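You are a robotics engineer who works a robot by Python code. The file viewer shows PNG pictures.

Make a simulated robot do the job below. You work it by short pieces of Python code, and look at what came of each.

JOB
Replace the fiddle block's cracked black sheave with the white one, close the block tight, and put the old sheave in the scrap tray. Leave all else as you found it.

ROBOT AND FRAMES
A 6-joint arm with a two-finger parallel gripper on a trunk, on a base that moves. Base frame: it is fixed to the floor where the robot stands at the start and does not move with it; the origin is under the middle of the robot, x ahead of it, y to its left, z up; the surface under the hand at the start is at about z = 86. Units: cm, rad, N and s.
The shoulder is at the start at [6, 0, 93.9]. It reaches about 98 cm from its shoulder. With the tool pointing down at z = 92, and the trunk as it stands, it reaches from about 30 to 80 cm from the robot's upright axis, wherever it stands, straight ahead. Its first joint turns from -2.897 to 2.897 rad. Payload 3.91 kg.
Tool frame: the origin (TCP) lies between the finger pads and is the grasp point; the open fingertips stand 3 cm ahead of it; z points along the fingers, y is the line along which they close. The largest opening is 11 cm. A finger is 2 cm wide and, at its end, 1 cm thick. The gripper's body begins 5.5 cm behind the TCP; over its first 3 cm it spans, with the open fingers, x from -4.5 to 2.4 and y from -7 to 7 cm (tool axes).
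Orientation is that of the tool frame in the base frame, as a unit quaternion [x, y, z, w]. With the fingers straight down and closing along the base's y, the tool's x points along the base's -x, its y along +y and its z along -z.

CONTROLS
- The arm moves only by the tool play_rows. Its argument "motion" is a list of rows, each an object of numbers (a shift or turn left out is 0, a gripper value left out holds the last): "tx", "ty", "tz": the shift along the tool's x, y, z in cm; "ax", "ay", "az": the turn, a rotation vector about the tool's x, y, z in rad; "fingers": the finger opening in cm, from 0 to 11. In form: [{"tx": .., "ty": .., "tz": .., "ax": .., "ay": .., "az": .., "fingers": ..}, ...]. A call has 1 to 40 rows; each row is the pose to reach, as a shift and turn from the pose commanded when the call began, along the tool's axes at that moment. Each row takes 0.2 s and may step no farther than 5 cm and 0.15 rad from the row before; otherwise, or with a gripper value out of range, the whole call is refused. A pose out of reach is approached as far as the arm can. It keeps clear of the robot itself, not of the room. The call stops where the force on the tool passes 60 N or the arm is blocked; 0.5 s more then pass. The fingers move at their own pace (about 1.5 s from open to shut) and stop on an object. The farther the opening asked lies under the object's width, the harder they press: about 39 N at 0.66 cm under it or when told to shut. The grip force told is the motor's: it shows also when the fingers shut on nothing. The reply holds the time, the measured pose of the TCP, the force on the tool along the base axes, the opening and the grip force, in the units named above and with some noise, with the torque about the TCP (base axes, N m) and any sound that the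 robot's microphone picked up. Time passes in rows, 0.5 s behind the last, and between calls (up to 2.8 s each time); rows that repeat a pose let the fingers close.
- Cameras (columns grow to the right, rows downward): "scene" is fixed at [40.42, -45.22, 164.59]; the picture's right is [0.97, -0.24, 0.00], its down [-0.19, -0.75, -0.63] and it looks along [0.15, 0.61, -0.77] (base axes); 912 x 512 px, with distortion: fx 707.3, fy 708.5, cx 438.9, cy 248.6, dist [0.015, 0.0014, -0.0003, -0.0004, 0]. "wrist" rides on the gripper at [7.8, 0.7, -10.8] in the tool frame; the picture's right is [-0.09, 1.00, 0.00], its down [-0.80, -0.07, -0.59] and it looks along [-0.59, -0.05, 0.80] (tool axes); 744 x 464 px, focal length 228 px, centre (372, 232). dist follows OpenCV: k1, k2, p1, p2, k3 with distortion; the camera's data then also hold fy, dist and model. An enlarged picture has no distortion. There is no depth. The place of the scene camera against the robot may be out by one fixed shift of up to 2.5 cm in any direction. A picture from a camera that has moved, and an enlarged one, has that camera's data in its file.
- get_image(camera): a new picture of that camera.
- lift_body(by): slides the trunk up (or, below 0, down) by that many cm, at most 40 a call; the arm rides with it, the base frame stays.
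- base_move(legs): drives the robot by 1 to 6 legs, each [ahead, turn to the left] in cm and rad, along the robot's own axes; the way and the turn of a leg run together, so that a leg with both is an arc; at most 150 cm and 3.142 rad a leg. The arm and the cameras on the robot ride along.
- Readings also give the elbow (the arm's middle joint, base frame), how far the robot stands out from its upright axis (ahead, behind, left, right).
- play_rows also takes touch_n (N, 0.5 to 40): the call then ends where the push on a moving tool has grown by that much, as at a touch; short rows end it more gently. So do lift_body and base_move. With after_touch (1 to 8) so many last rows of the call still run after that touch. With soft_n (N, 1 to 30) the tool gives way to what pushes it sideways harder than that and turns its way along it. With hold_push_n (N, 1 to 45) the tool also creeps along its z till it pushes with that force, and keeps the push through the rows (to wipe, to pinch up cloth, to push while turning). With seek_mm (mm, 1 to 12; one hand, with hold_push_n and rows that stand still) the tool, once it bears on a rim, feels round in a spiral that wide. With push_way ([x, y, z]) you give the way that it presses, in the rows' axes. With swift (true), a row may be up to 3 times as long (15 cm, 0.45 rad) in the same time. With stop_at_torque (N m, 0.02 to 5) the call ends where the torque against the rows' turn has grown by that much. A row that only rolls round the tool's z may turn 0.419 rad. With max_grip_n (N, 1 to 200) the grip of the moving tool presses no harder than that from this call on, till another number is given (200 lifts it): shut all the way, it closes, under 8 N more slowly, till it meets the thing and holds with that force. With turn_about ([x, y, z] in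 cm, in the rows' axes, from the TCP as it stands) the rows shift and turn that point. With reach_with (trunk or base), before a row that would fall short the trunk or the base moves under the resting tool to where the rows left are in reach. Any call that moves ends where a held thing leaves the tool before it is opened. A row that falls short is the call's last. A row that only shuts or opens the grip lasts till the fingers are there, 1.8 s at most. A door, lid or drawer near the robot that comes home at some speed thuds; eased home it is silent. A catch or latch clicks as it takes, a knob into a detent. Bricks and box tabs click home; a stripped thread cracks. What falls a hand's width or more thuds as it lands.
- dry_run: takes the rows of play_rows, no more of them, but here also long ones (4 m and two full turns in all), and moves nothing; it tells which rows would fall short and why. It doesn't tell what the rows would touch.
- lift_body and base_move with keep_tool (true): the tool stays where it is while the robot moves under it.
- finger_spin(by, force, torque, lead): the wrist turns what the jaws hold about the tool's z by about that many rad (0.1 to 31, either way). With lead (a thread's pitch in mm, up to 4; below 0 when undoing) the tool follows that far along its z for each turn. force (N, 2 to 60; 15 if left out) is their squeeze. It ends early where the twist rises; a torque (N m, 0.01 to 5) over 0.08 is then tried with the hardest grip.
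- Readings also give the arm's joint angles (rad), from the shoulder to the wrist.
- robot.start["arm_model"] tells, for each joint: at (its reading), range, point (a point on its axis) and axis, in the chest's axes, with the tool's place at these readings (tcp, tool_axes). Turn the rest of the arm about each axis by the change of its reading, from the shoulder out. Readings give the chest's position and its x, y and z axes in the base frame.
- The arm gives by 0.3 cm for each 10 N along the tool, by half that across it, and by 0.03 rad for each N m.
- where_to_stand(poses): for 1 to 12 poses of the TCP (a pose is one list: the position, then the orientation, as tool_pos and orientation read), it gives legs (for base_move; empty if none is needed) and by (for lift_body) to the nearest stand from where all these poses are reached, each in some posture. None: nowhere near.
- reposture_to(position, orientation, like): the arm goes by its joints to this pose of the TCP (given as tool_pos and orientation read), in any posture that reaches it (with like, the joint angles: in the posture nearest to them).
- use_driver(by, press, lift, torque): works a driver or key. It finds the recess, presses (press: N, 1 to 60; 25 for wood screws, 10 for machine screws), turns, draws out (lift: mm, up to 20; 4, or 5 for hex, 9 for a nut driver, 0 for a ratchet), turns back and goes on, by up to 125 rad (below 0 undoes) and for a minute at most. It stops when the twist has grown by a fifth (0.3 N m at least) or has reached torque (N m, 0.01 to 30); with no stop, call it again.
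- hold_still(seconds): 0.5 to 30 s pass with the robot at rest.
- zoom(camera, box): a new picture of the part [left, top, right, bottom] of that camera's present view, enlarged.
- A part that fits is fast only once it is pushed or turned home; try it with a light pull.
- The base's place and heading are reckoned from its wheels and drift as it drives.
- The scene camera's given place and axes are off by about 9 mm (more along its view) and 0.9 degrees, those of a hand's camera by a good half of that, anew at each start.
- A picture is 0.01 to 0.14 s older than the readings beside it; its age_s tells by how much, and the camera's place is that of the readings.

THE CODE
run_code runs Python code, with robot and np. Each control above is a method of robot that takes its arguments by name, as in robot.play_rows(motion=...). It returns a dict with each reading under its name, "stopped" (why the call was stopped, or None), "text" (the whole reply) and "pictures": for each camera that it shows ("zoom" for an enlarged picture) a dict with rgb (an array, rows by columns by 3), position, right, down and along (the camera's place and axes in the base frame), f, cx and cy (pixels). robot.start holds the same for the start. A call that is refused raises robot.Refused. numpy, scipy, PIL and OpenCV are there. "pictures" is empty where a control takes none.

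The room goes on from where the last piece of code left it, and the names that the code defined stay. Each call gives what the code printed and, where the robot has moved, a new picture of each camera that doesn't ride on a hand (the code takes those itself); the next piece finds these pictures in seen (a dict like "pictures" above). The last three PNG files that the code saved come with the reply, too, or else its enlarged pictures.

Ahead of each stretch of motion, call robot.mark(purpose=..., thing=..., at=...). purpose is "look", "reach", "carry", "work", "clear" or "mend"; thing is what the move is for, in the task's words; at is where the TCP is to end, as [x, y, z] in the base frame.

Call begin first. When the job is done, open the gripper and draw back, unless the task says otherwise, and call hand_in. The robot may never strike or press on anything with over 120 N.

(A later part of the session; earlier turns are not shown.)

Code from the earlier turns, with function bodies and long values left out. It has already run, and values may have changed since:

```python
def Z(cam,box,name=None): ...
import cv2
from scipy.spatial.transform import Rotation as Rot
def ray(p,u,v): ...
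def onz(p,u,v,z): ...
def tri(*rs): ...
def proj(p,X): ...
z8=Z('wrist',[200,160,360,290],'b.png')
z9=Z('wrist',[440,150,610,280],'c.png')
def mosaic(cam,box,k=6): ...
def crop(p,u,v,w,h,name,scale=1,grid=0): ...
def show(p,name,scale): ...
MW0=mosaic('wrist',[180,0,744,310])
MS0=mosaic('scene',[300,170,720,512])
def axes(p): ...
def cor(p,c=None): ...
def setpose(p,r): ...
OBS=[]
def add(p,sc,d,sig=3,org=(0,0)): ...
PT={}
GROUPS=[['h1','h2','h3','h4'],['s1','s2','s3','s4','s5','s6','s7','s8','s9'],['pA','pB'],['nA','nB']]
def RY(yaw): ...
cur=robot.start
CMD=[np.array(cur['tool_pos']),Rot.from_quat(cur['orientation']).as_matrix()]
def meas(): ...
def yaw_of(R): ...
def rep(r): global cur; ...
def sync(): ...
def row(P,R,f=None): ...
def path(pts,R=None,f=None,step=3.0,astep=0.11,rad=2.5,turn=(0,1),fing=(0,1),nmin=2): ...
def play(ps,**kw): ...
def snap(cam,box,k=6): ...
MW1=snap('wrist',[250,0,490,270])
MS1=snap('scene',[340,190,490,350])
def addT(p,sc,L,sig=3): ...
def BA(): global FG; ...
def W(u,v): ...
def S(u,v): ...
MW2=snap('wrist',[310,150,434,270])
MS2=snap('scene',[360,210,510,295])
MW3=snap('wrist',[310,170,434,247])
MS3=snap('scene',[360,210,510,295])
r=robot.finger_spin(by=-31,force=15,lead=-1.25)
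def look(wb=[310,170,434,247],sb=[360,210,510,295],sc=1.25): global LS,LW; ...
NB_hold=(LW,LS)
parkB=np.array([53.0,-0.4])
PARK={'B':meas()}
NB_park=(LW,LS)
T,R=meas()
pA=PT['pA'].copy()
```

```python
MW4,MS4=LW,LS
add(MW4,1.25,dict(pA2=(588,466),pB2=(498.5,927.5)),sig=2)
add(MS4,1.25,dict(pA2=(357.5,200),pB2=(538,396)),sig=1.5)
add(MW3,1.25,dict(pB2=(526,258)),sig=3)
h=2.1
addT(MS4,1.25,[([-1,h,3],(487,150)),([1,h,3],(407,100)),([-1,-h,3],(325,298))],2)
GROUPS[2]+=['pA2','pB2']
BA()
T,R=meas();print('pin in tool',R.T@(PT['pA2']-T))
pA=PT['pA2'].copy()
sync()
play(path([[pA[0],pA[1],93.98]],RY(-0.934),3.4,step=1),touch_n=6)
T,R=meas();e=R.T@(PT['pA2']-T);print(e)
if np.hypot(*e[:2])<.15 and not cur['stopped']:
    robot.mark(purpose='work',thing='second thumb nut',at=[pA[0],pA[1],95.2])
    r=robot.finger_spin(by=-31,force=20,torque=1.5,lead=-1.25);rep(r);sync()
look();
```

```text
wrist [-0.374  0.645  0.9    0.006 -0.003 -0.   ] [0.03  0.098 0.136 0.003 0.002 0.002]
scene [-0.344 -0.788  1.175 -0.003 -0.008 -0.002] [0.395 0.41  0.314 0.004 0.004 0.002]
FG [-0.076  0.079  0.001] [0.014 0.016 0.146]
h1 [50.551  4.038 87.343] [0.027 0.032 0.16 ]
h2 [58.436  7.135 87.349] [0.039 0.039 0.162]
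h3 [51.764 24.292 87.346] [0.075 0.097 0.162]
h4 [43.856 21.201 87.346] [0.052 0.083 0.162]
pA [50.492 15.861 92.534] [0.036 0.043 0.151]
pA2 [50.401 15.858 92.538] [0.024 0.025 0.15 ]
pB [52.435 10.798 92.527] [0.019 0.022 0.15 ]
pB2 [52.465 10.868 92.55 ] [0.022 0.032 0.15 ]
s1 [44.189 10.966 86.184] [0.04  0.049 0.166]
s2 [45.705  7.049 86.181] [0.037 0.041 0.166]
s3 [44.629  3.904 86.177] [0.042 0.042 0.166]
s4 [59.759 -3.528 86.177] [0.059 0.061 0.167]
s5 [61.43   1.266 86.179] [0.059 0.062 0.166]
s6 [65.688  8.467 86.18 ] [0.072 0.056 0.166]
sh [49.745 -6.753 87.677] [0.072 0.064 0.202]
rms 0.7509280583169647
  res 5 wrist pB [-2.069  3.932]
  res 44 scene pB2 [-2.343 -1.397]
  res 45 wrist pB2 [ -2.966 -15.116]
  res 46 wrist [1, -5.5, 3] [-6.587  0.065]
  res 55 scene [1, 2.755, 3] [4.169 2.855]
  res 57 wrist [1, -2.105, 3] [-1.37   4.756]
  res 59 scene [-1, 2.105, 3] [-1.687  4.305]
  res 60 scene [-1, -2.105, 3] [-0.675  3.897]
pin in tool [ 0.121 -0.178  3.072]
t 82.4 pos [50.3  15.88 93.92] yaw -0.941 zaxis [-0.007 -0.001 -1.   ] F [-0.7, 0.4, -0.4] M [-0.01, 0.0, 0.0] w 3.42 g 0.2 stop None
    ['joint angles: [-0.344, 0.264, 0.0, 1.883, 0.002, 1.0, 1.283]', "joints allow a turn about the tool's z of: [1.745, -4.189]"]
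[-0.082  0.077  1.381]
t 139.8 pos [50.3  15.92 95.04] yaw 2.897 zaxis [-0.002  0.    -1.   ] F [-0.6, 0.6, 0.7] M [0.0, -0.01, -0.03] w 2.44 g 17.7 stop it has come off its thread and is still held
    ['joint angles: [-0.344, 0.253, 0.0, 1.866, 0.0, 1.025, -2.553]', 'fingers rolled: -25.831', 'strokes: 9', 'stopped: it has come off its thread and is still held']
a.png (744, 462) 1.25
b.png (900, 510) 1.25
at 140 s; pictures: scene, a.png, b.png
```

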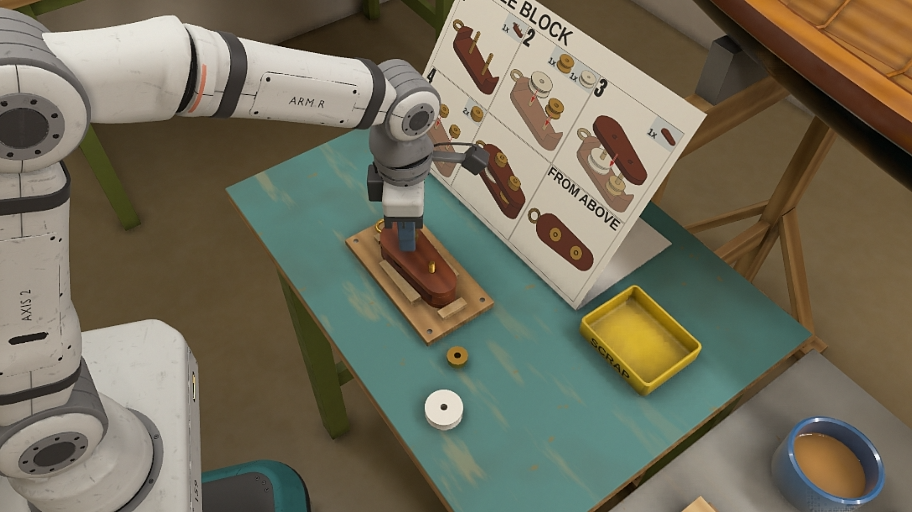

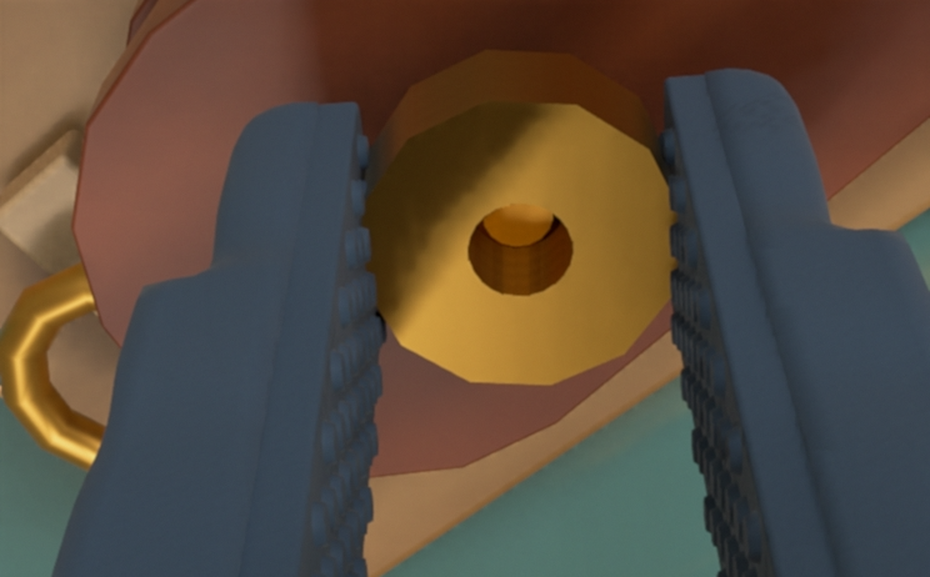

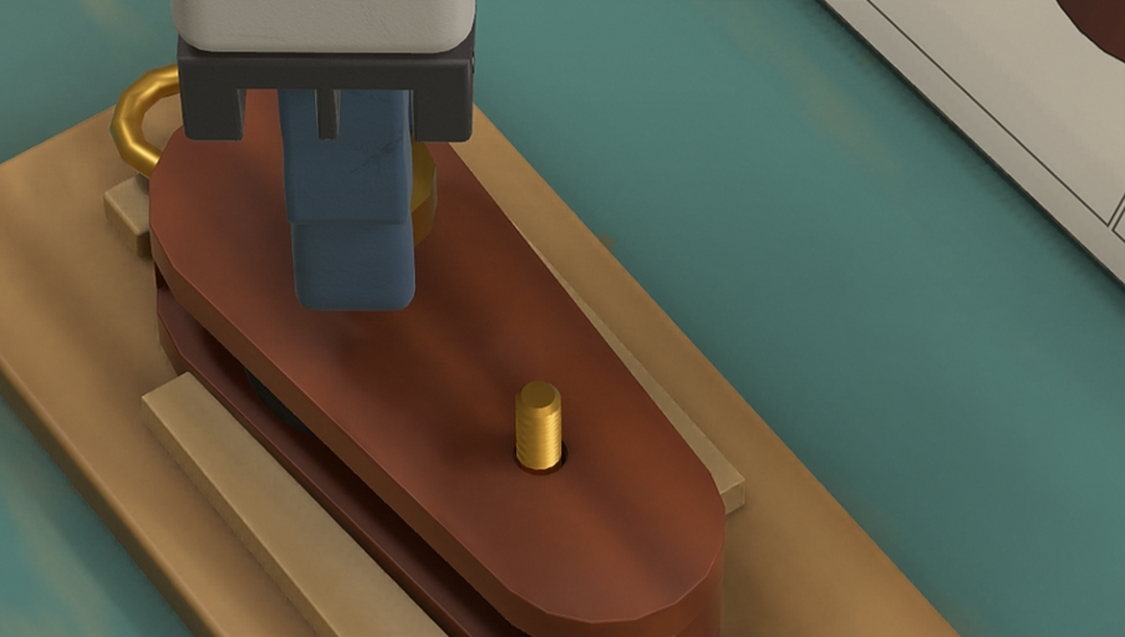

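```python
NA_hold=(LW,LS)
T,R=meas()
parkA=np.array([47.4,0.9])
YC=1.955
robot.mark(purpose='carry',thing='second thumb nut',at=[*parkA,89.35])
play(path([T+[0,0,1.6]],step=1.0),touch_n=5)
if not cur['stopped']:
    play(path([T+[0,0,2.8],[*parkA,97],[*parkA,90.1]],RY(YC),step=3,astep=.115))
    play(path([[*parkA,89.1]],step=.3),touch_n=2.5)
look(wb=[250,130,500,270],sb=[340,290,490,375],sc=.9);
```

```text
t 140.9 pos [50.36 15.98 96.8 ] yaw 2.897 zaxis [-0.002  0.    -1.   ] F [0.1, 0.1, -0.8] M [-0.04, -0.02, -0.01] w 2.41 g 37.8 stop None
    ['joint angles: [-0.346, 0.236, 0.0, 1.843, 0.0, 1.065, -2.552]', "joints allow a turn about the tool's z of: [5.411, -0.349]"]
t 143.6 pos [47.49  0.92 90.18] yaw 1.961 zaxis [-0.001 -0.002 -1.   ] F [-0.2, -0.2, -0.5] M [-0.02, 0.0, 0.01] w 2.41 g 37.3 stop None
    ['joint angles: [-0.023, 0.194, 0.0, 2.103, -0.003, 0.848, -1.936]', "joints allow a turn about the tool's z of: [4.887, -1.047]"]
t 145.6 pos [47.5   0.95 89.26] yaw 1.962 zaxis [-0.001 -0.002 -1.   ] F [-1.1, -0.3, 0.6] M [-0.02, -0.05, 0.0] w 2.41 g 37.2 stop stopped in row 6: the force on the tool changed by as much as was asked; the commanded pose now lies on the row's line, as far along as the tool got
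    ['joint angles: [-0.023, 0.208, 0.0, 2.115, -0.002, 0.822, -1.936]', "joints allow a turn about the tool's z of: [4.887, -1.047]", "stopped in row 6: the force on the tool changed by as much as was asked; the commanded pose now lies on the row's line, as far along as the tool got"]
a.png (1500, 840) 0.9
b.png (900, 510) 0.9
at 146 s; pictures: scene, a.png, b.png
```

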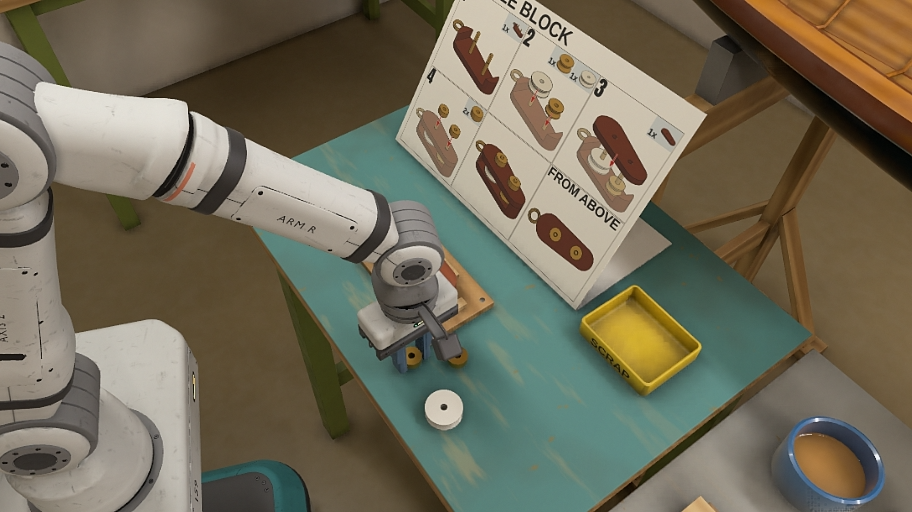

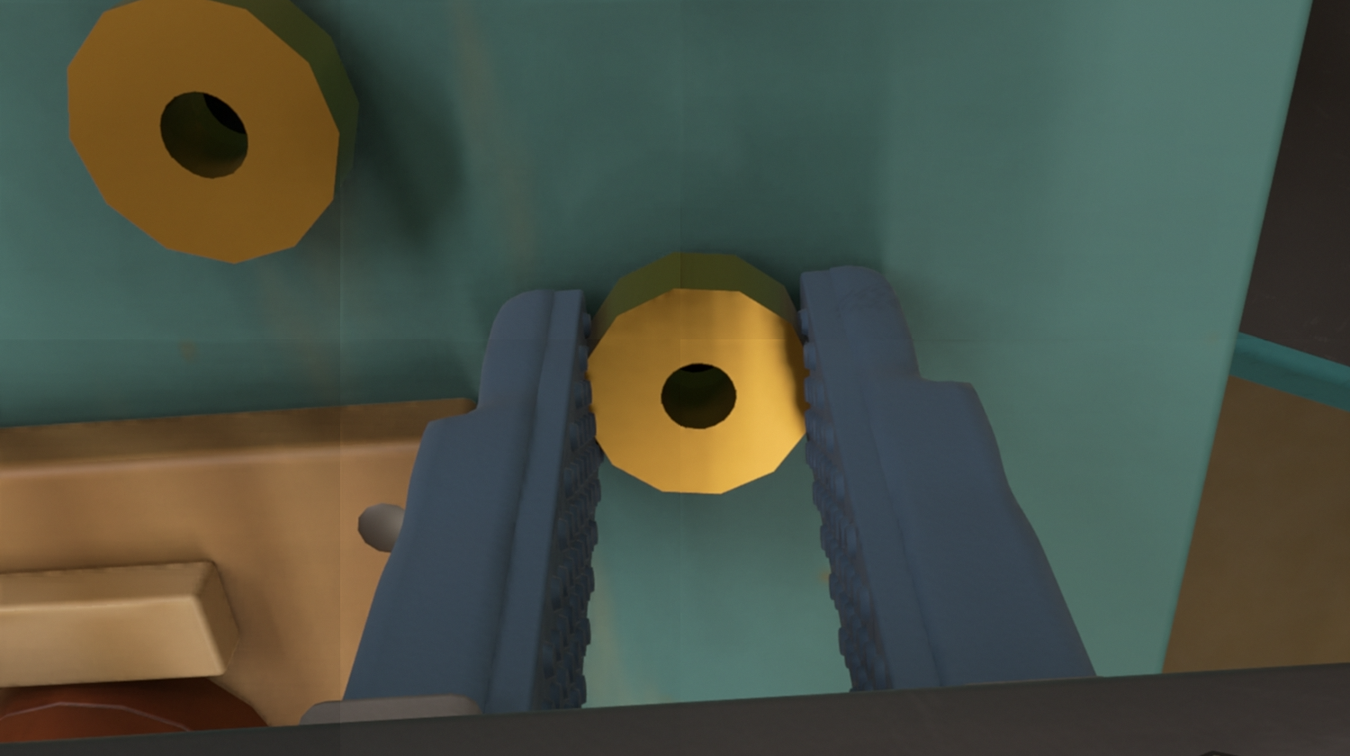

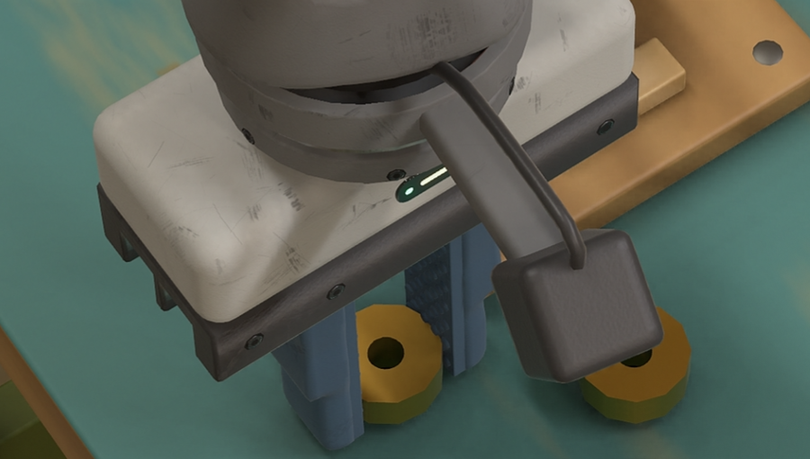

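```python
PARK['A']=meas();NA_park=(LW,LS)
w1=cor(MW1)
e1=PT['pA']-PT['pB'];e1[2]=0;L=np.linalg.norm(e1);e1/=L;e2=np.array([e1[1],-e1[0],0])
out=[(522,5),(602,17),(668,70),(712,150),(725,243),(689,808),(680,846),(661,875),(627,894),(590,900),(549,892),(515,876),(485,833),(362,285),(361,191),(391,104),(447,38)]
O=np.array([[(onz(w1,u/.75,v/.75,90.92)-PT['pB'])@e for e in(e1,e2)] for u,v in out]);print(L,O.T)
m=cv2.moments(O.astype(np.float32));com=m['m10']/m['m00'];print(com,m['m01']/m['m00'])
e1=PT['pA2']-PT['pB2'];e1[2]=0;e1/=np.linalg.norm(e1);e2=np.array([e1[1],-e1[0],0]);YC=np.arctan2(e1[1],e1[0]);print(YC)
G=PT['pB2']+e1*(com-.6)
T,R=meas()
robot.mark(purpose='clear',thing='second thumb nut',at=list(T+[0,0,2]))
play([(T,R,4.2)])
robot.mark(purpose='reach',thing='top cheek of the fiddle block',at=[G[0],G[1],92.6])
play(path([[T[0],T[1],98],[G[0],G[1],98],[G[0],G[1],95.5]],RY(YC),7.2,step=3,fing=(.2,1)))
look(wb=[260,90,500,270],sc=.9);
```

```text
5.423526909726377 [[10.165  9.949  9.324  8.399  7.289 -1.938 -2.78  -3.429 -3.828 -3.91
  -3.64  -3.195 -2.145  7.254  8.384  9.31   9.926]
 [-0.018  1.088  2.     2.635  2.843  2.239  2.044  1.628  0.876  0.059
  -0.823 -1.524 -2.05  -2.851 -2.646 -2.022 -1.11 ]]
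3.4061927761854114 0.040272467629704774
1.9630784258396135
t 146.3 pos [47.11  0.92 89.3 ] yaw 1.962 zaxis [-0.008 -0.002 -1.   ] F [-6.7, -4.1, 2.4] M [-0.02, 0.08, -0.01] w 4.09 g 0.0 stop None
    ['mean force: [-3.36, -1.82, 0.93]', 'joint angles: [-0.023, 0.206, 0.0, 2.119, -0.005, 0.826, -1.936]', "joints allow a turn about the tool's z of: [4.887, -1.047]"]
t 149.1 pos [51.45 13.41 95.42] yaw 1.962 zaxis [ 0.005 -0.003 -1.   ] F [-0.5, 0.1, -0.6] M [-0.04, 0.03, -0.01] w 7.19 g 0.0 stop None
    ['joint angles: [-0.288, 0.251, 0.0, 1.857, -0.005, 1.028, -1.672]', "joints allow a turn about the tool's z of: [4.538, -1.222]"]
a.png (1440, 1080) 0.9
b.png (900, 510) 0.9
at 149 s; pictures: scene, a.png, b.png
```

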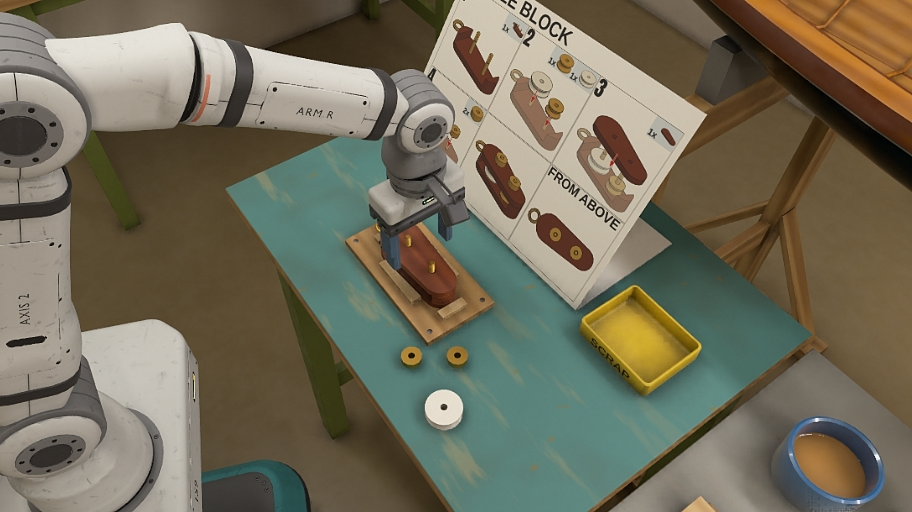

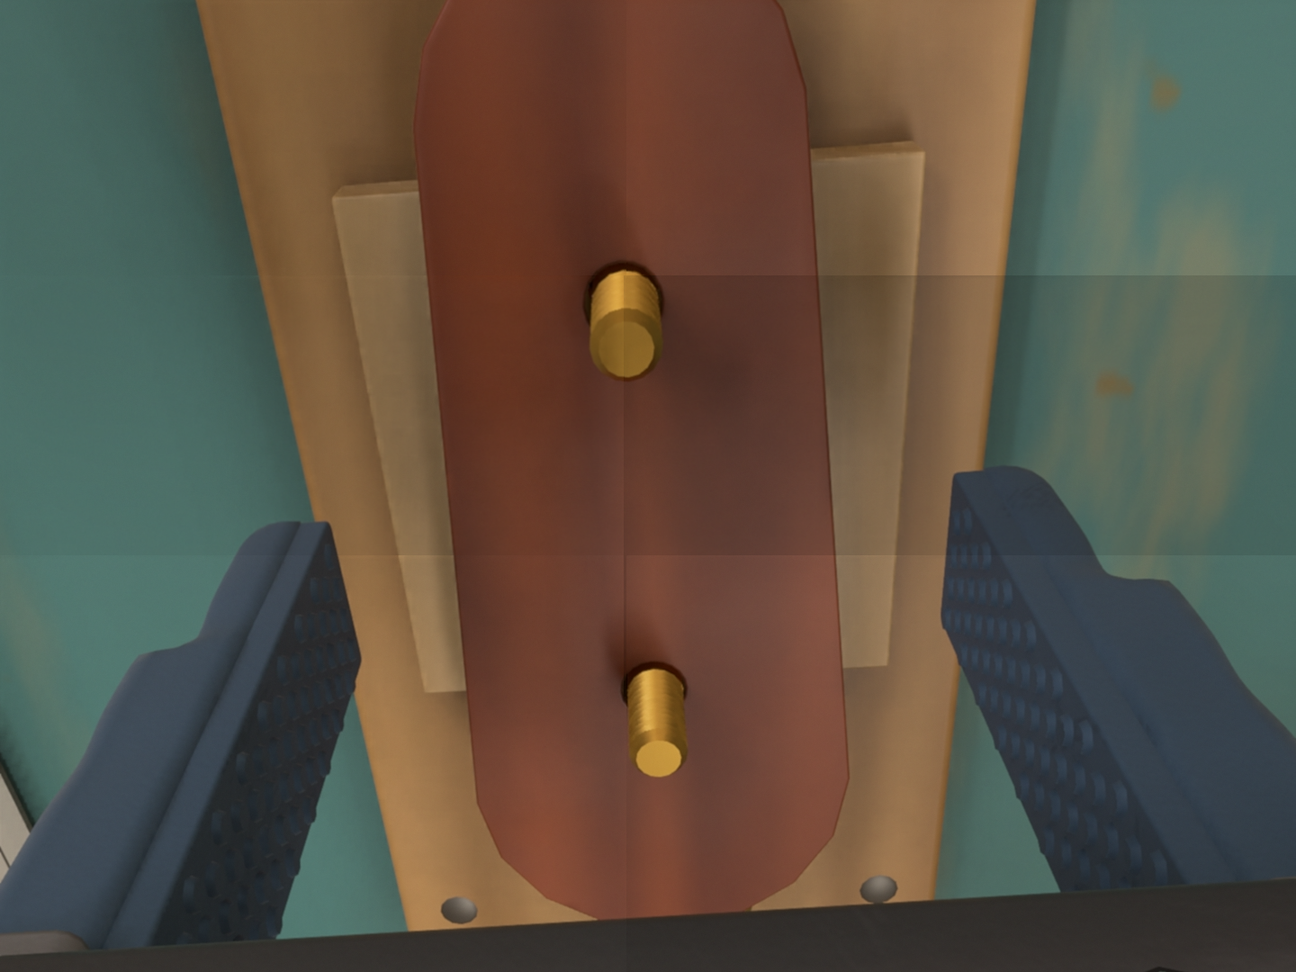

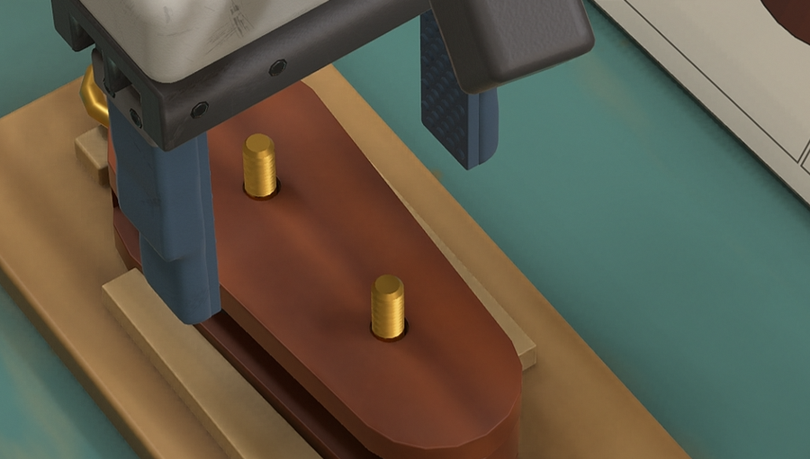

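```python
MW5,MS5=LW,LS
w=cor(MW5)
for n,uv in dict(h3=(459,910),h4=(878.5,889),s1=(1113,384),s2=(1165,93)).items(): print(n,onz(w,uv[0]/.9,uv[1]/.9,PT[n][2])-PT[n])
OBS=[o for o in OBS if o[0] is not MW3]
add(MW5,.9,dict(h3=(459,910),h4=(878.5,889),s1=(1113,384),s2=(1165,93)),sig=3)
add(MW5,.9,dict(pA3=(658,758),pB3=(626,348)),sig=2)
add(MS5,.9,dict(pA3=(258.5,143),pB3=(387,284.5)),sig=1.5)
addT(MW5,.9,[([1,-3.595,3],(329,523)),([-1,-3.595,3],(361,660)),([1,3.595,3],(954,474)),([-1,3.595,3],(942,618))],3)
GROUPS[2]+=['pA3','pB3']
BA()
T,R=meas();print('pin in tool',R.T@(PT['pA3']-T),R.T@(PT['pB3']-T))
```

```text
h3 [-0.119  0.02   0.   ]
h4 [-0.081  0.01   0.   ]
s1 [-0.071  0.098  0.   ]
s2 [-0.102  0.144  0.   ]
wrist [-0.392  0.579  0.792  0.005 -0.002 -0.003] [0.027 0.096 0.131 0.002 0.001 0.002]
scene [ 0.113 -0.851  0.823 -0.004 -0.013 -0.002] [0.348 0.383 0.293 0.004 0.004 0.002]
FG [-0.052  0.084  0.019] [0.017 0.014 0.147]
h1 [50.527  4.03  87.254] [0.026 0.032 0.157]
h2 [58.438  7.155 87.258] [0.037 0.038 0.159]
h3 [51.674 24.367 87.259] [0.048 0.064 0.159]
h4 [43.746 21.251 87.259] [0.041 0.053 0.159]
pA [50.437 15.941 92.45 ] [0.034 0.036 0.152]
pA2 [50.363 15.895 92.46 ] [0.023 0.025 0.151]
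pA3 [50.379 15.998 92.458] [0.027 0.037 0.152]
pB [52.42  10.836 92.445] [0.018 0.022 0.151]
pB2 [52.477 10.83  92.462] [0.026 0.032 0.151]
pB3 [52.463 10.951 92.451] [0.021 0.027 0.152]
s1 [44.107 10.992 86.084] [0.033 0.028 0.16 ]
s2 [45.636  7.069 86.081] [0.032 0.027 0.159]
s3 [44.572  3.893 86.077] [0.038 0.037 0.16 ]
s4 [59.795 -3.559 86.076] [0.059 0.06  0.161]
s5 [61.458  1.265 86.078] [0.058 0.063 0.161]
s6 [65.719  8.519 86.078] [0.063 0.056 0.161]
sh [49.753 -6.816 87.585] [0.07  0.063 0.196]
rms 0.8948484868421962
  res 5 wrist pB [-2.539  4.013]
  res 51 scene pA3 [-2.657 -1.226]
  res 52 scene pB3 [-2.208 -2.074]
  res 55 wrist [1, 5.5, 3] [-7.142  2.546]
  res 56 wrist [-1, 5.5, 3] [-6.747  2.036]
  res 57 wrist [1, -2.755, 3] [6.194 3.52 ]
  res 58 wrist [-1, -2.755, 3] [5.592 8.073]
  res 60 wrist [-1, 2.755, 3] [ 2.259 10.481]
  res 64 wrist [1, -2.105, 3] [1.07  8.991]
  res 65 wrist [1, 2.105, 3] [-1.037  8.316]
  res 66 scene [-1, 2.105, 3] [-0.48   4.209]
  res 67 scene [-1, -2.105, 3] [0.645 3.731]
  res 68 scene [-1, 2.1, 3] [ 3.006 -1.012]
  res 69 scene [1, 2.1, 3] [ 2.896 -1.495]
  res 70 scene [-1, -2.1, 3] [ 2.712 -1.738]
  res 71 wrist [1, -3.595, 3] [-3.717 -7.33 ]
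  res 72 wrist [-1, -3.595, 3] [-2.846 -6.893]
  res 73 wrist [1, 3.595, 3] [ 0.289 -9.045]
  res 74 wrist [-1, 3.595, 3] [ 0.088 -8.276]
pin in tool [-2.816  0.012  2.948] [2.645 0.012 2.982]
at 149 s; pictures: none, as the robot has not moved
```

```python
for p in (MW0,MW1,MW2,MW3,NB_hold[0],NB_park[0],MW4,NA_hold[0],NA_park[0],MW5):
    print(p['R'].T@(p['position']-p['T']),Rot.from_matrix(p['R'].T@axes(p)).as_rotvec(),p['sd'])
```

```text
[  7.878   0.77  -10.846] [-0.481 -0.525  1.596] [0. 0. 0.]
[  7.909   0.644 -10.855] [-0.481 -0.527  1.596] [0. 0. 0.]
[  7.915   0.671 -10.853] [-0.479 -0.525  1.597] [0. 0. 0.]
[  7.593   0.748 -10.847] [-0.483 -0.526  1.597] [0. 0. 0.]
[  7.714   0.73  -10.775] [-0.48  -0.526  1.6  ] [0. 0. 0.]
[  7.655   0.712 -10.793] [-0.481 -0.526  1.595] [0. 0. 0.]
[  7.852   0.472 -10.864] [-0.483 -0.526  1.596] [0. 0. 0.]
[  7.725   0.564 -10.865] [-0.484 -0.525  1.598] [0. 0. 0.]
[  7.683   0.696 -10.74 ] [-0.483 -0.527  1.598] [0. 0. 0.]
[  7.742   0.681 -10.774] [-0.482 -0.527  1.596] [0. 0. 0.]
at 149 s; pictures: none, as the robot has not moved
```

```python
WS=(MW0,MW1,MW2,MW3,NB_hold[0],NB_park[0],MW4,NA_hold[0],NA_park[0],MW5)
A_=np.vstack([np.hstack([p['R'],np.eye(3)[:,:2]]) for p in WS]);b_=np.concatenate([p['position']-p['T'] for p in WS])
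sol=np.linalg.lstsq(A_,b_,rcond=None)[0];print(sol,(A_@sol-b_).reshape(-1,3).std(0))
MT=sol[:3];MR=Rot.from_matrix([p['R'].T@axes(p) for p in WS]).mean().as_matrix()
def camtool(p):
    R=axes(p)@MR.T;return p['position']-R@MT,R
for w_,others in ((MW0,[MS0,z8,z9]),(MW1,[MS1]),(MW2,[MS2]),(MW3,[MS3]),(MW4,[MS4]),(MW5,[MS5]),(NB_hold[0],[NB_hold[1]]),(NB_park[0],[NB_park[1]]),(NA_hold[0],[NA_hold[1]]),(NA_park[0],[NA_park[1]])):
    T_,R_=camtool(w_);print(T_,T_-w_['T'])
    for p in [w_]+others: p['T'],p['R']=T_,R_
BA()
print('pin in tool',MW5['R'].T@(PT['pA3']-MW5['T']),MW5['R'].T@(PT['pB3']-MW5['T']))
print(proj(cor(MW3),PT['pB2'])*1.25,(526,258))
```

```text
[  7.784   0.663 -10.821  -0.072   0.078] [0.05  0.075 0.043]
[ 41.099   2.673 104.64 ] [-0.101  0.113  0.02 ]
[ 52.41   10.872 100.539] [-0.07   0.102  0.039]
[52.277 10.835 94.104] [-0.013  0.155  0.014]
[52.515 10.898 94.412] [-0.105  0.188  0.032]
[50.434 15.813 95.657] [-0.176 -0.057  0.047]
[51.42  13.448 95.376] [-0.03   0.038 -0.044]
[52.48  10.863 95.263] [-0.06  -0.027 -0.057]
[53.067 -0.377 89.452] [-0.043  0.133 -0.028]
[50.251 16.007 95.089] [-0.049  0.087  0.049]
[47.429  1.044 89.189] [-0.071  0.094 -0.071]
wrist [-0.412  0.496  0.794  0.003 -0.001 -0.004] [0.025 0.093 0.13  0.002 0.001 0.002]
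scene [-0.153 -1.323  0.847 -0.008 -0.01  -0.007] [0.333 0.368 0.283 0.004 0.004 0.002]
FG [-0.059  0.083  0.017] [0.012 0.013 0.146]
h1 [50.535  4.058 87.253] [0.025 0.031 0.155]
h2 [58.439  7.205 87.259] [0.037 0.037 0.157]
h3 [51.636 24.362 87.255] [0.046 0.062 0.157]
h4 [43.706 21.209 87.253] [0.039 0.05  0.157]
pA [50.411 15.957 92.447] [0.034 0.035 0.151]
pA2 [50.329 15.928 92.455] [0.021 0.023 0.15 ]
pA3 [50.369 15.978 92.452] [0.022 0.033 0.151]
pB [52.406 10.882 92.441] [0.018 0.02  0.149]
pB2 [52.452 10.878 92.462] [0.025 0.031 0.15 ]
pB3 [52.469 10.928 92.451] [0.019 0.024 0.151]
s1 [44.103 10.971 86.078] [0.032 0.027 0.157]
s2 [45.644  7.058 86.077] [0.03  0.026 0.157]
s3 [44.579  3.892 86.076] [0.037 0.037 0.158]
s4 [59.833 -3.508 86.078] [0.057 0.06  0.158]
s5 [61.481  1.319 86.079] [0.058 0.062 0.158]
s6 [65.717  8.57  86.079] [0.062 0.054 0.158]
sh [49.776 -6.78  87.613] [0.069 0.062 0.194]
rms 0.48091078454351655
  res 5 wrist pB [-1.508  4.319]
  res 58 wrist [-1, -2.755, 3] [0.561 4.143]
  res 60 wrist [-1, 2.755, 3] [0.478 6.761]
pin in tool [-2.752  0.018  2.912] [2.716 0.003 2.937]
[525.56 249.22] (526, 258)
at 149 s; pictures: none, as the robot has not moved
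```

```python
_mc=[None,None]
def meas():
    if _mc[0] is not cur:
        _mc[0]=cur;_mc[1]=camtool(robot.get_image(camera='wrist')['pictures']['wrist'])
    return _mc[1][0].copy(),_mc[1][1].copy()
def snap(cam,box,k=6):
    p=mosaic(cam,box,k);p['T'],p['R']=meas();p['w']=cur['gripper_width'];return p
PARK={'A':(NA_park[0]['T'],NA_park[0]['R']),'B':(NB_park[0]['T'],NB_park[0]['R'])}
sync();T,R=meas()
play(path([[T[0],T[1],92.55]],R,6.4,step=1.5),touch_n=6)
if not cur['stopped']:
    play([(CMD[0],CMD[1],0)])
look(wb=[260,90,500,270],sc=.9);
```

```text
t 150.6 pos [51.426 13.46  92.64 ] yaw 1.961 zaxis [ 0.003 -0.003 -1.   ] F [0.3, 0.0, -0.1] M [0.0, 0.01, 0.0] w 6.39 g 0.0 stop None
    ['joint angles: [-0.288, 0.283, 0.0, 1.899, -0.005, 0.956, -1.67]', "joints allow a turn about the tool's z of: [4.538, -1.222]"]
t 151.7 pos [51.453 13.47  92.621] yaw 1.961 zaxis [ 0.003 -0.003 -1.   ] F [-0.4, -0.7, -0.1] M [-0.04, 0.03, 0.01] w 5.11 g 38.9 stop None
    ['mean force: [-0.02, 0.1, 0.02]', 'joint angles: [-0.288, 0.284, 0.0, 1.897, -0.005, 0.958, -1.67]', "joints allow a turn about the tool's z of: [4.538, -1.222]"]
a.png (1440, 1080) 0.9
b.png (900, 510) 0.9
at 152 s; pictures: scene, a.png, b.png
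```

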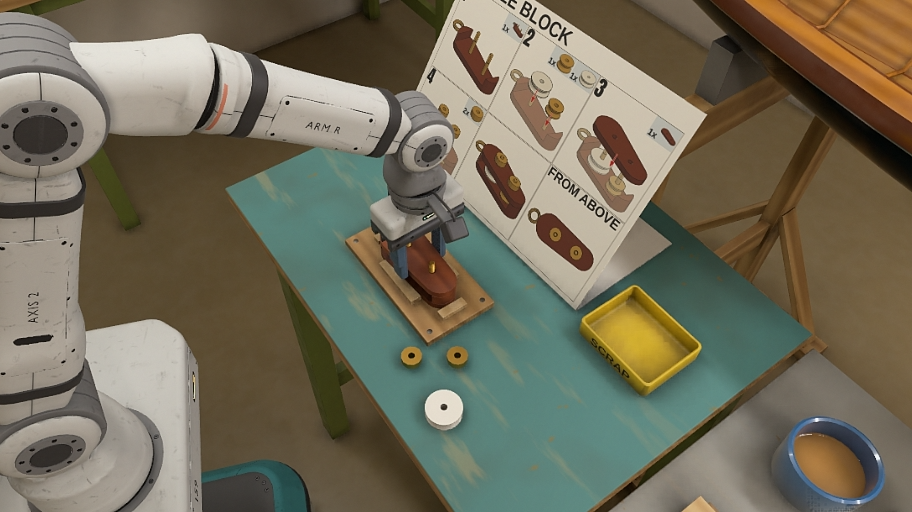

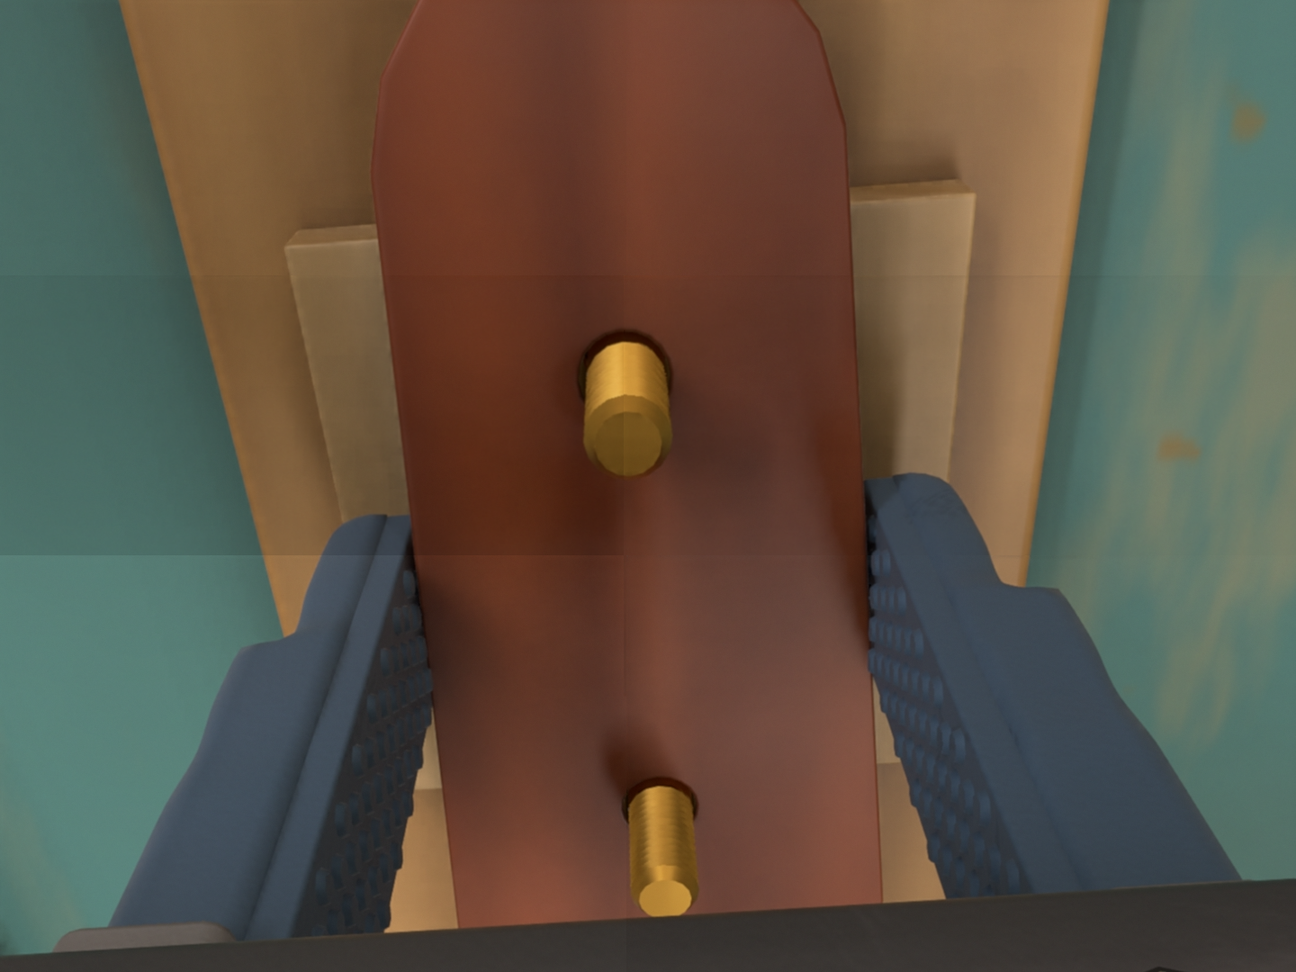

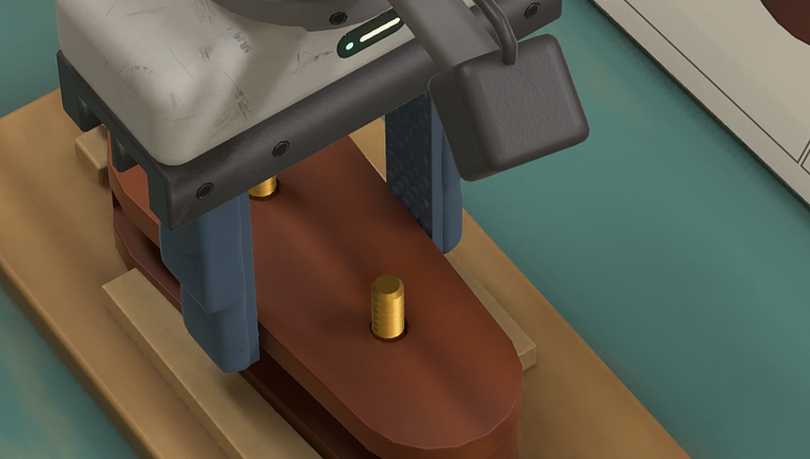

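```python
CH_grip=(LW,LS)
s0=cor(MS0)
print('tray rim',[onz(s0,2*u,2*v,89.5) for u,v in[(843,445),(1003,342),(1206,528),(1040,650)]],'foot',onz(s0,2*1031,2*678,86.08),onz(s0,2*838,2*483,86.08),'card',onz(s0,2*829,2*421,86.08))
T,R=meas()
parkC=(PT['pB3']-17*e1+3.3*e2)[:2];print(parkC)
robot.mark(purpose='carry',thing='top cheek of the fiddle block',at=[*parkC,89.1])
play(path([CMD[0]+[0,0,3.2]],step=1.0),touch_n=4)
look(wb=[260,90,500,270],sc=.9);
```

```text
tray rim [array([69.289,  0.072, 89.5  ]), array([77.981,  3.485, 89.5  ]), array([82.289, -7.216, 89.5  ]), array([ 73.415, -10.778,  89.5  ])] foot [ 74.028 -10.374  86.08 ] [69.683  0.257 86.08 ] card [70.436  3.401 86.08 ]
[62.017 -3.519]
t 153.5 pos [51.309 13.437 95.747] yaw 1.961 zaxis [ 0.005 -0.001 -1.   ] F [0.6, -0.6, -0.1] M [0.03, -0.01, -0.02] w 5.11 g 38.9 stop None
    ['joint angles: [-0.288, 0.248, 0.0, 1.854, -0.005, 1.038, -1.672]', "joints allow a turn about the tool's z of: [4.538, -1.222]"]
a.png (1440, 1080) 0.9
b.png (900, 510) 0.9
at 154 s; pictures: scene, a.png, b.png
```

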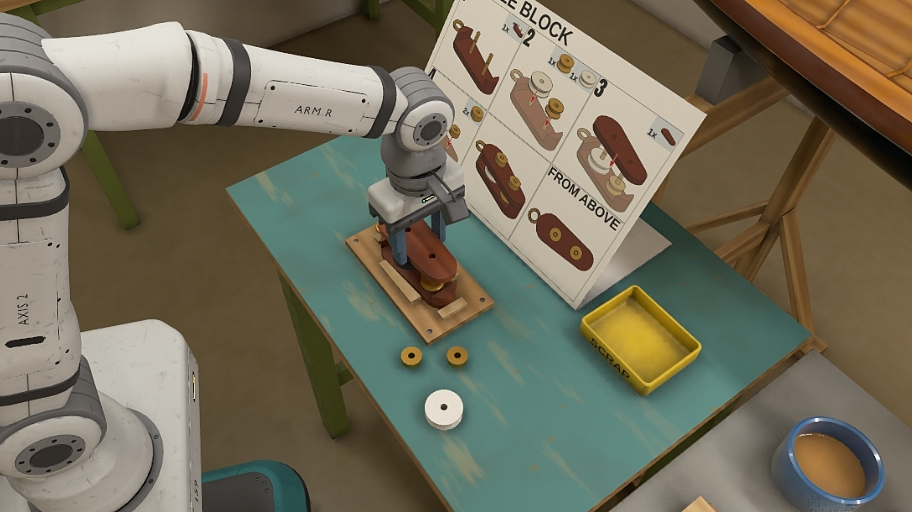

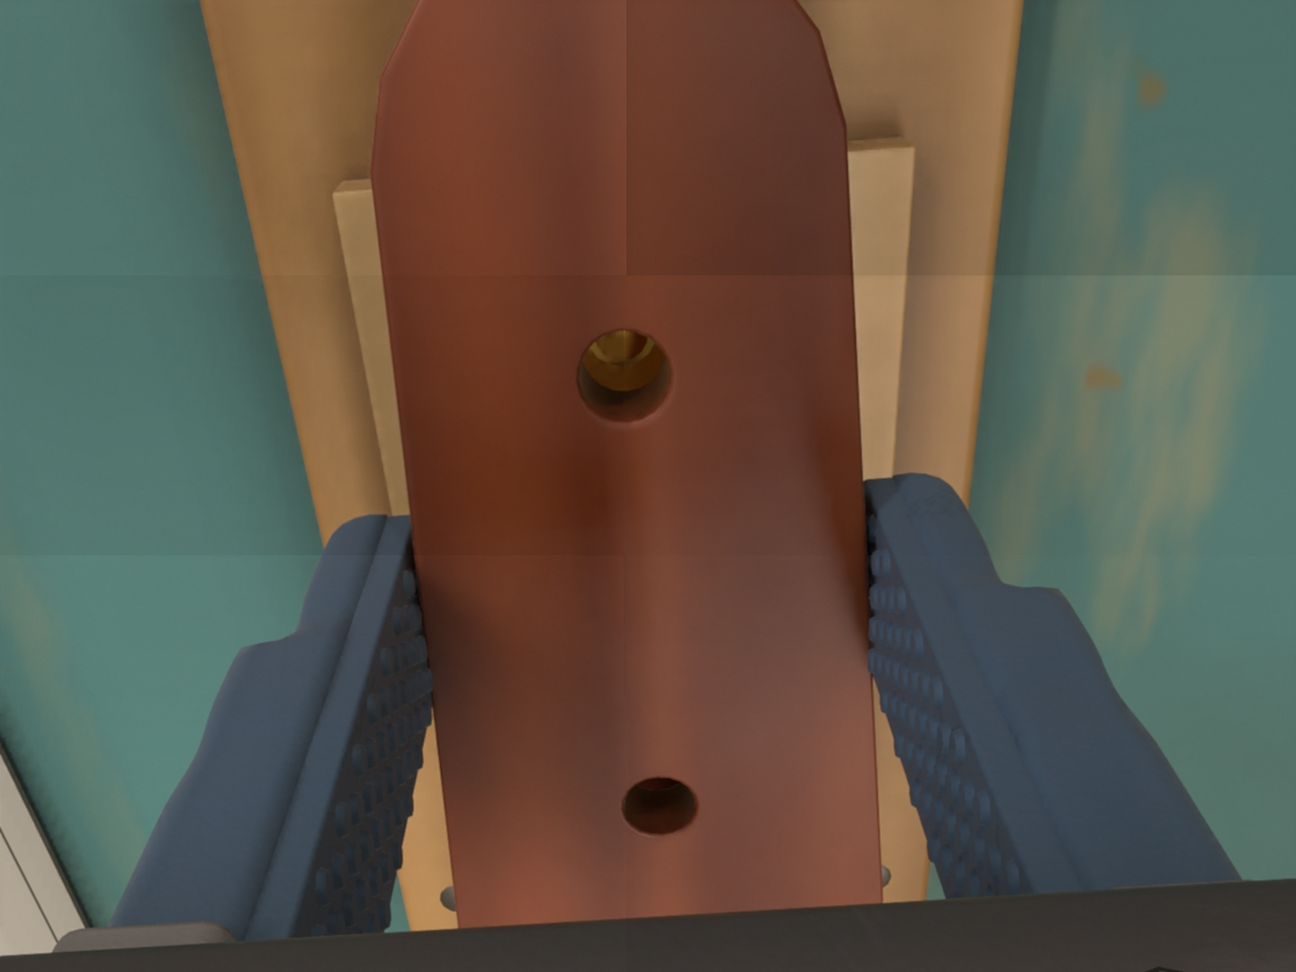

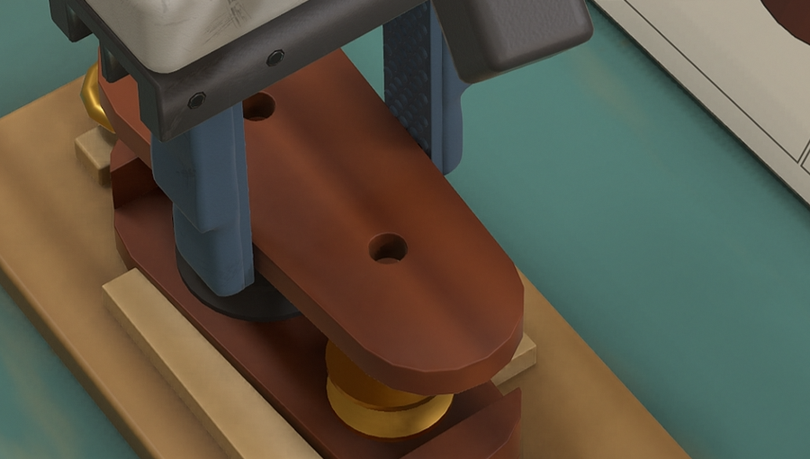

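```python
CH_lift=(LW,LS)
play(path([CMD[0]+[0,0,2],[*parkC,97],[*parkC,89.9]],RY(YC),step=3))
play(path([[*parkC,88.9]],step=.3),touch_n=2.5)
sync();T,R=meas();PARK['C']=(T,R)
if T[2]<89.3:
    robot.mark(purpose='clear',thing='top cheek of the fiddle block',at=list(T+[0,0,2]))
    play([(T,R,6.8)])
look(wb=[260,90,500,270],sb=[360,200,510,320],sc=1.0);
```

```text
t 156.8 pos [61.825 -3.647 89.858] yaw 1.963 zaxis [-0.     0.003 -1.   ] F [-0.8, 0.3, -0.1] M [-0.03, -0.02, 0.0] w 5.11 g 38.9 stop None
    ['joint angles: [0.066, 0.51, 0.0, 1.623, 0.002, 1.011, -2.028]', "joints allow a turn about the tool's z of: [4.887, -0.873]"]
t 158.7 pos [62.01  -3.563 88.96 ] yaw 1.960 zaxis [-0.001  0.001 -1.   ] F [-0.2, 0.3, 1.0] M [-0.05, -0.02, -0.01] w 5.11 g 39.0 stop stopped in row 6: the force on the tool changed by as much as was asked; the commanded pose now lies on the row's line, as far along as the tool got
    ['joint angles: [0.065, 0.52, 0.0, 1.634, 0.002, 0.99, -2.026]', "joints allow a turn about the tool's z of: [4.887, -0.873]", "stopped in row 6: the force on the tool changed by as much as was asked; the commanded pose now lies on the row's line, as far along as the tool got"]
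t 159.4 pos [62.022 -3.566 88.958] yaw 1.960 zaxis [-0.001  0.001 -1.   ] F [0.2, -0.2, 0.0] M [0.0, 0.04, -0.01] w 6.81 g 0.1 stop None
    ['mean force: [0.09, 0.29, 0.73]', 'joint angles: [0.065, 0.52, 0.0, 1.632, 0.002, 0.99, -2.026]', "joints allow a turn about the tool's z of: [4.887, -0.873]"]
a.png (1440, 1080) 1.0
b.png (900, 720) 1.0
at 159 s; pictures: scene, a.png, b.png
```

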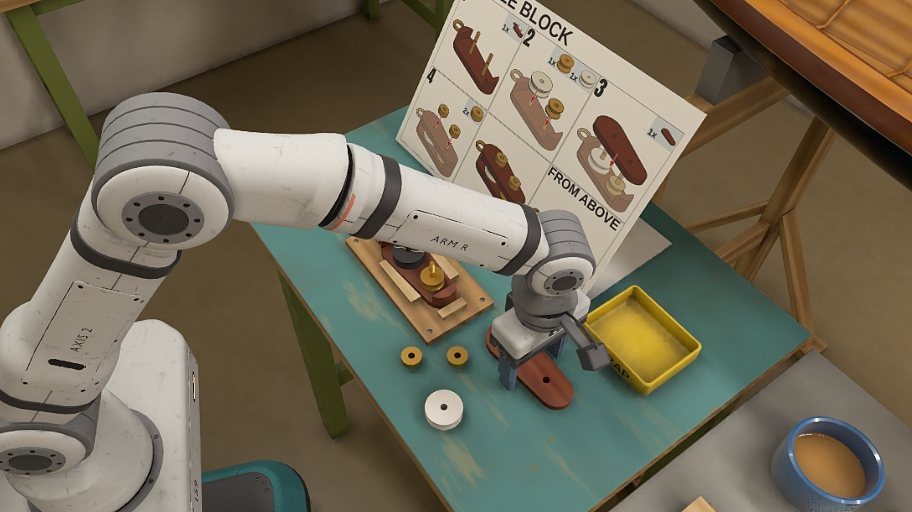

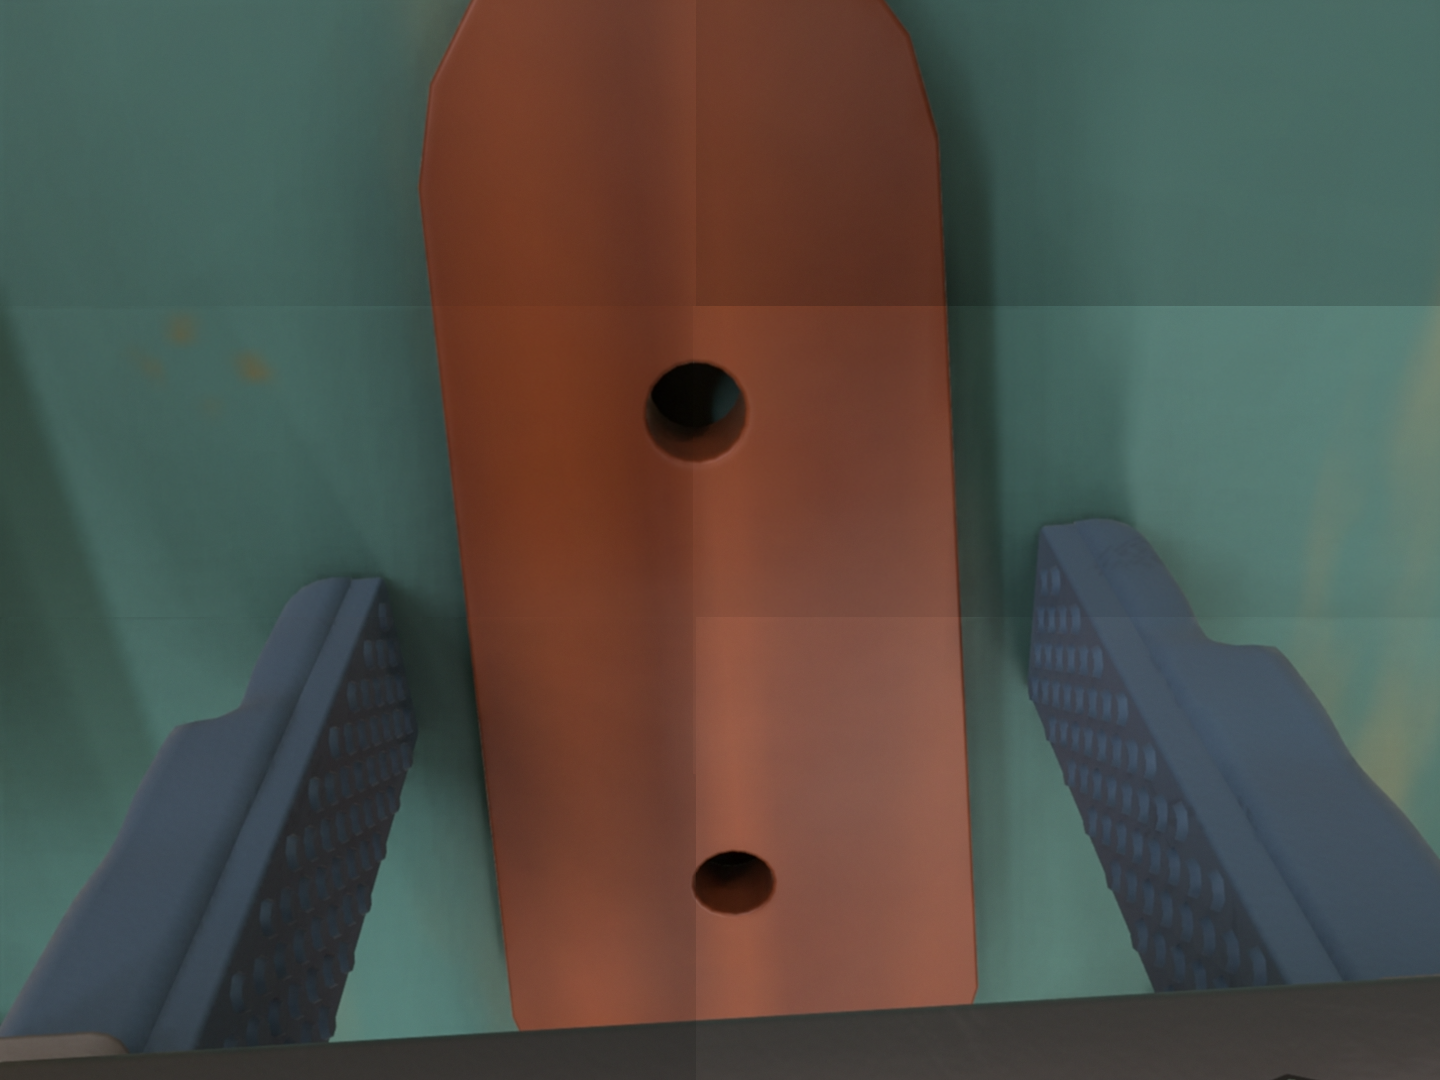

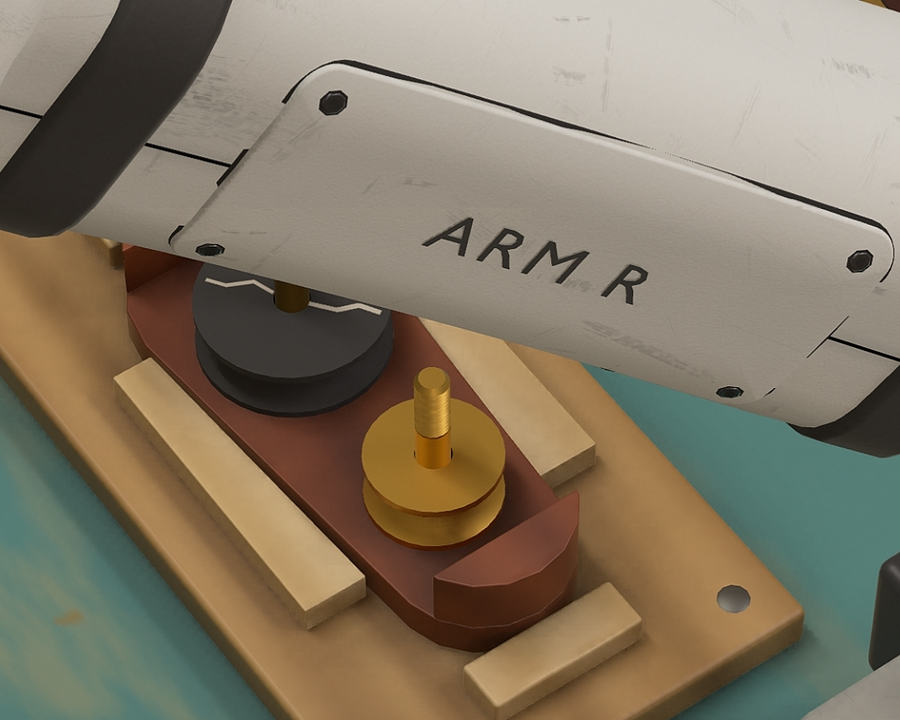

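```python
CH_park=(LW,LS)
pA=PT['pA3'].copy();T,R=meas()
robot.mark(purpose='reach',thing='cracked black sheave',at=[pA[0],pA[1],91.1])
play(path([[T[0],T[1],97.8],[pA[0],pA[1],97.8],[pA[0],pA[1],93.6]],RY(YC),6.5,step=3,fing=(.2,1)))
look(wb=[260,90,500,270],sb=[360,200,510,320],sc=.9);
```

```text
t 163.3 pos [50.245 15.938 93.78 ] yaw 1.960 zaxis [-0.001  0.001 -1.   ] F [-0.1, -0.2, -1.0] M [0.0, 0.0, 0.06] w 6.49 g 0.0 stop None
    ['joint angles: [-0.346, 0.264, 0.0, 1.888, 0.002, 0.99, -1.616]', "joints allow a turn about the tool's z of: [4.538, -1.396]"]
a.png (1440, 1080) 0.9
b.png (900, 720) 0.9
at 163 s; pictures: scene, a.png, b.png
```

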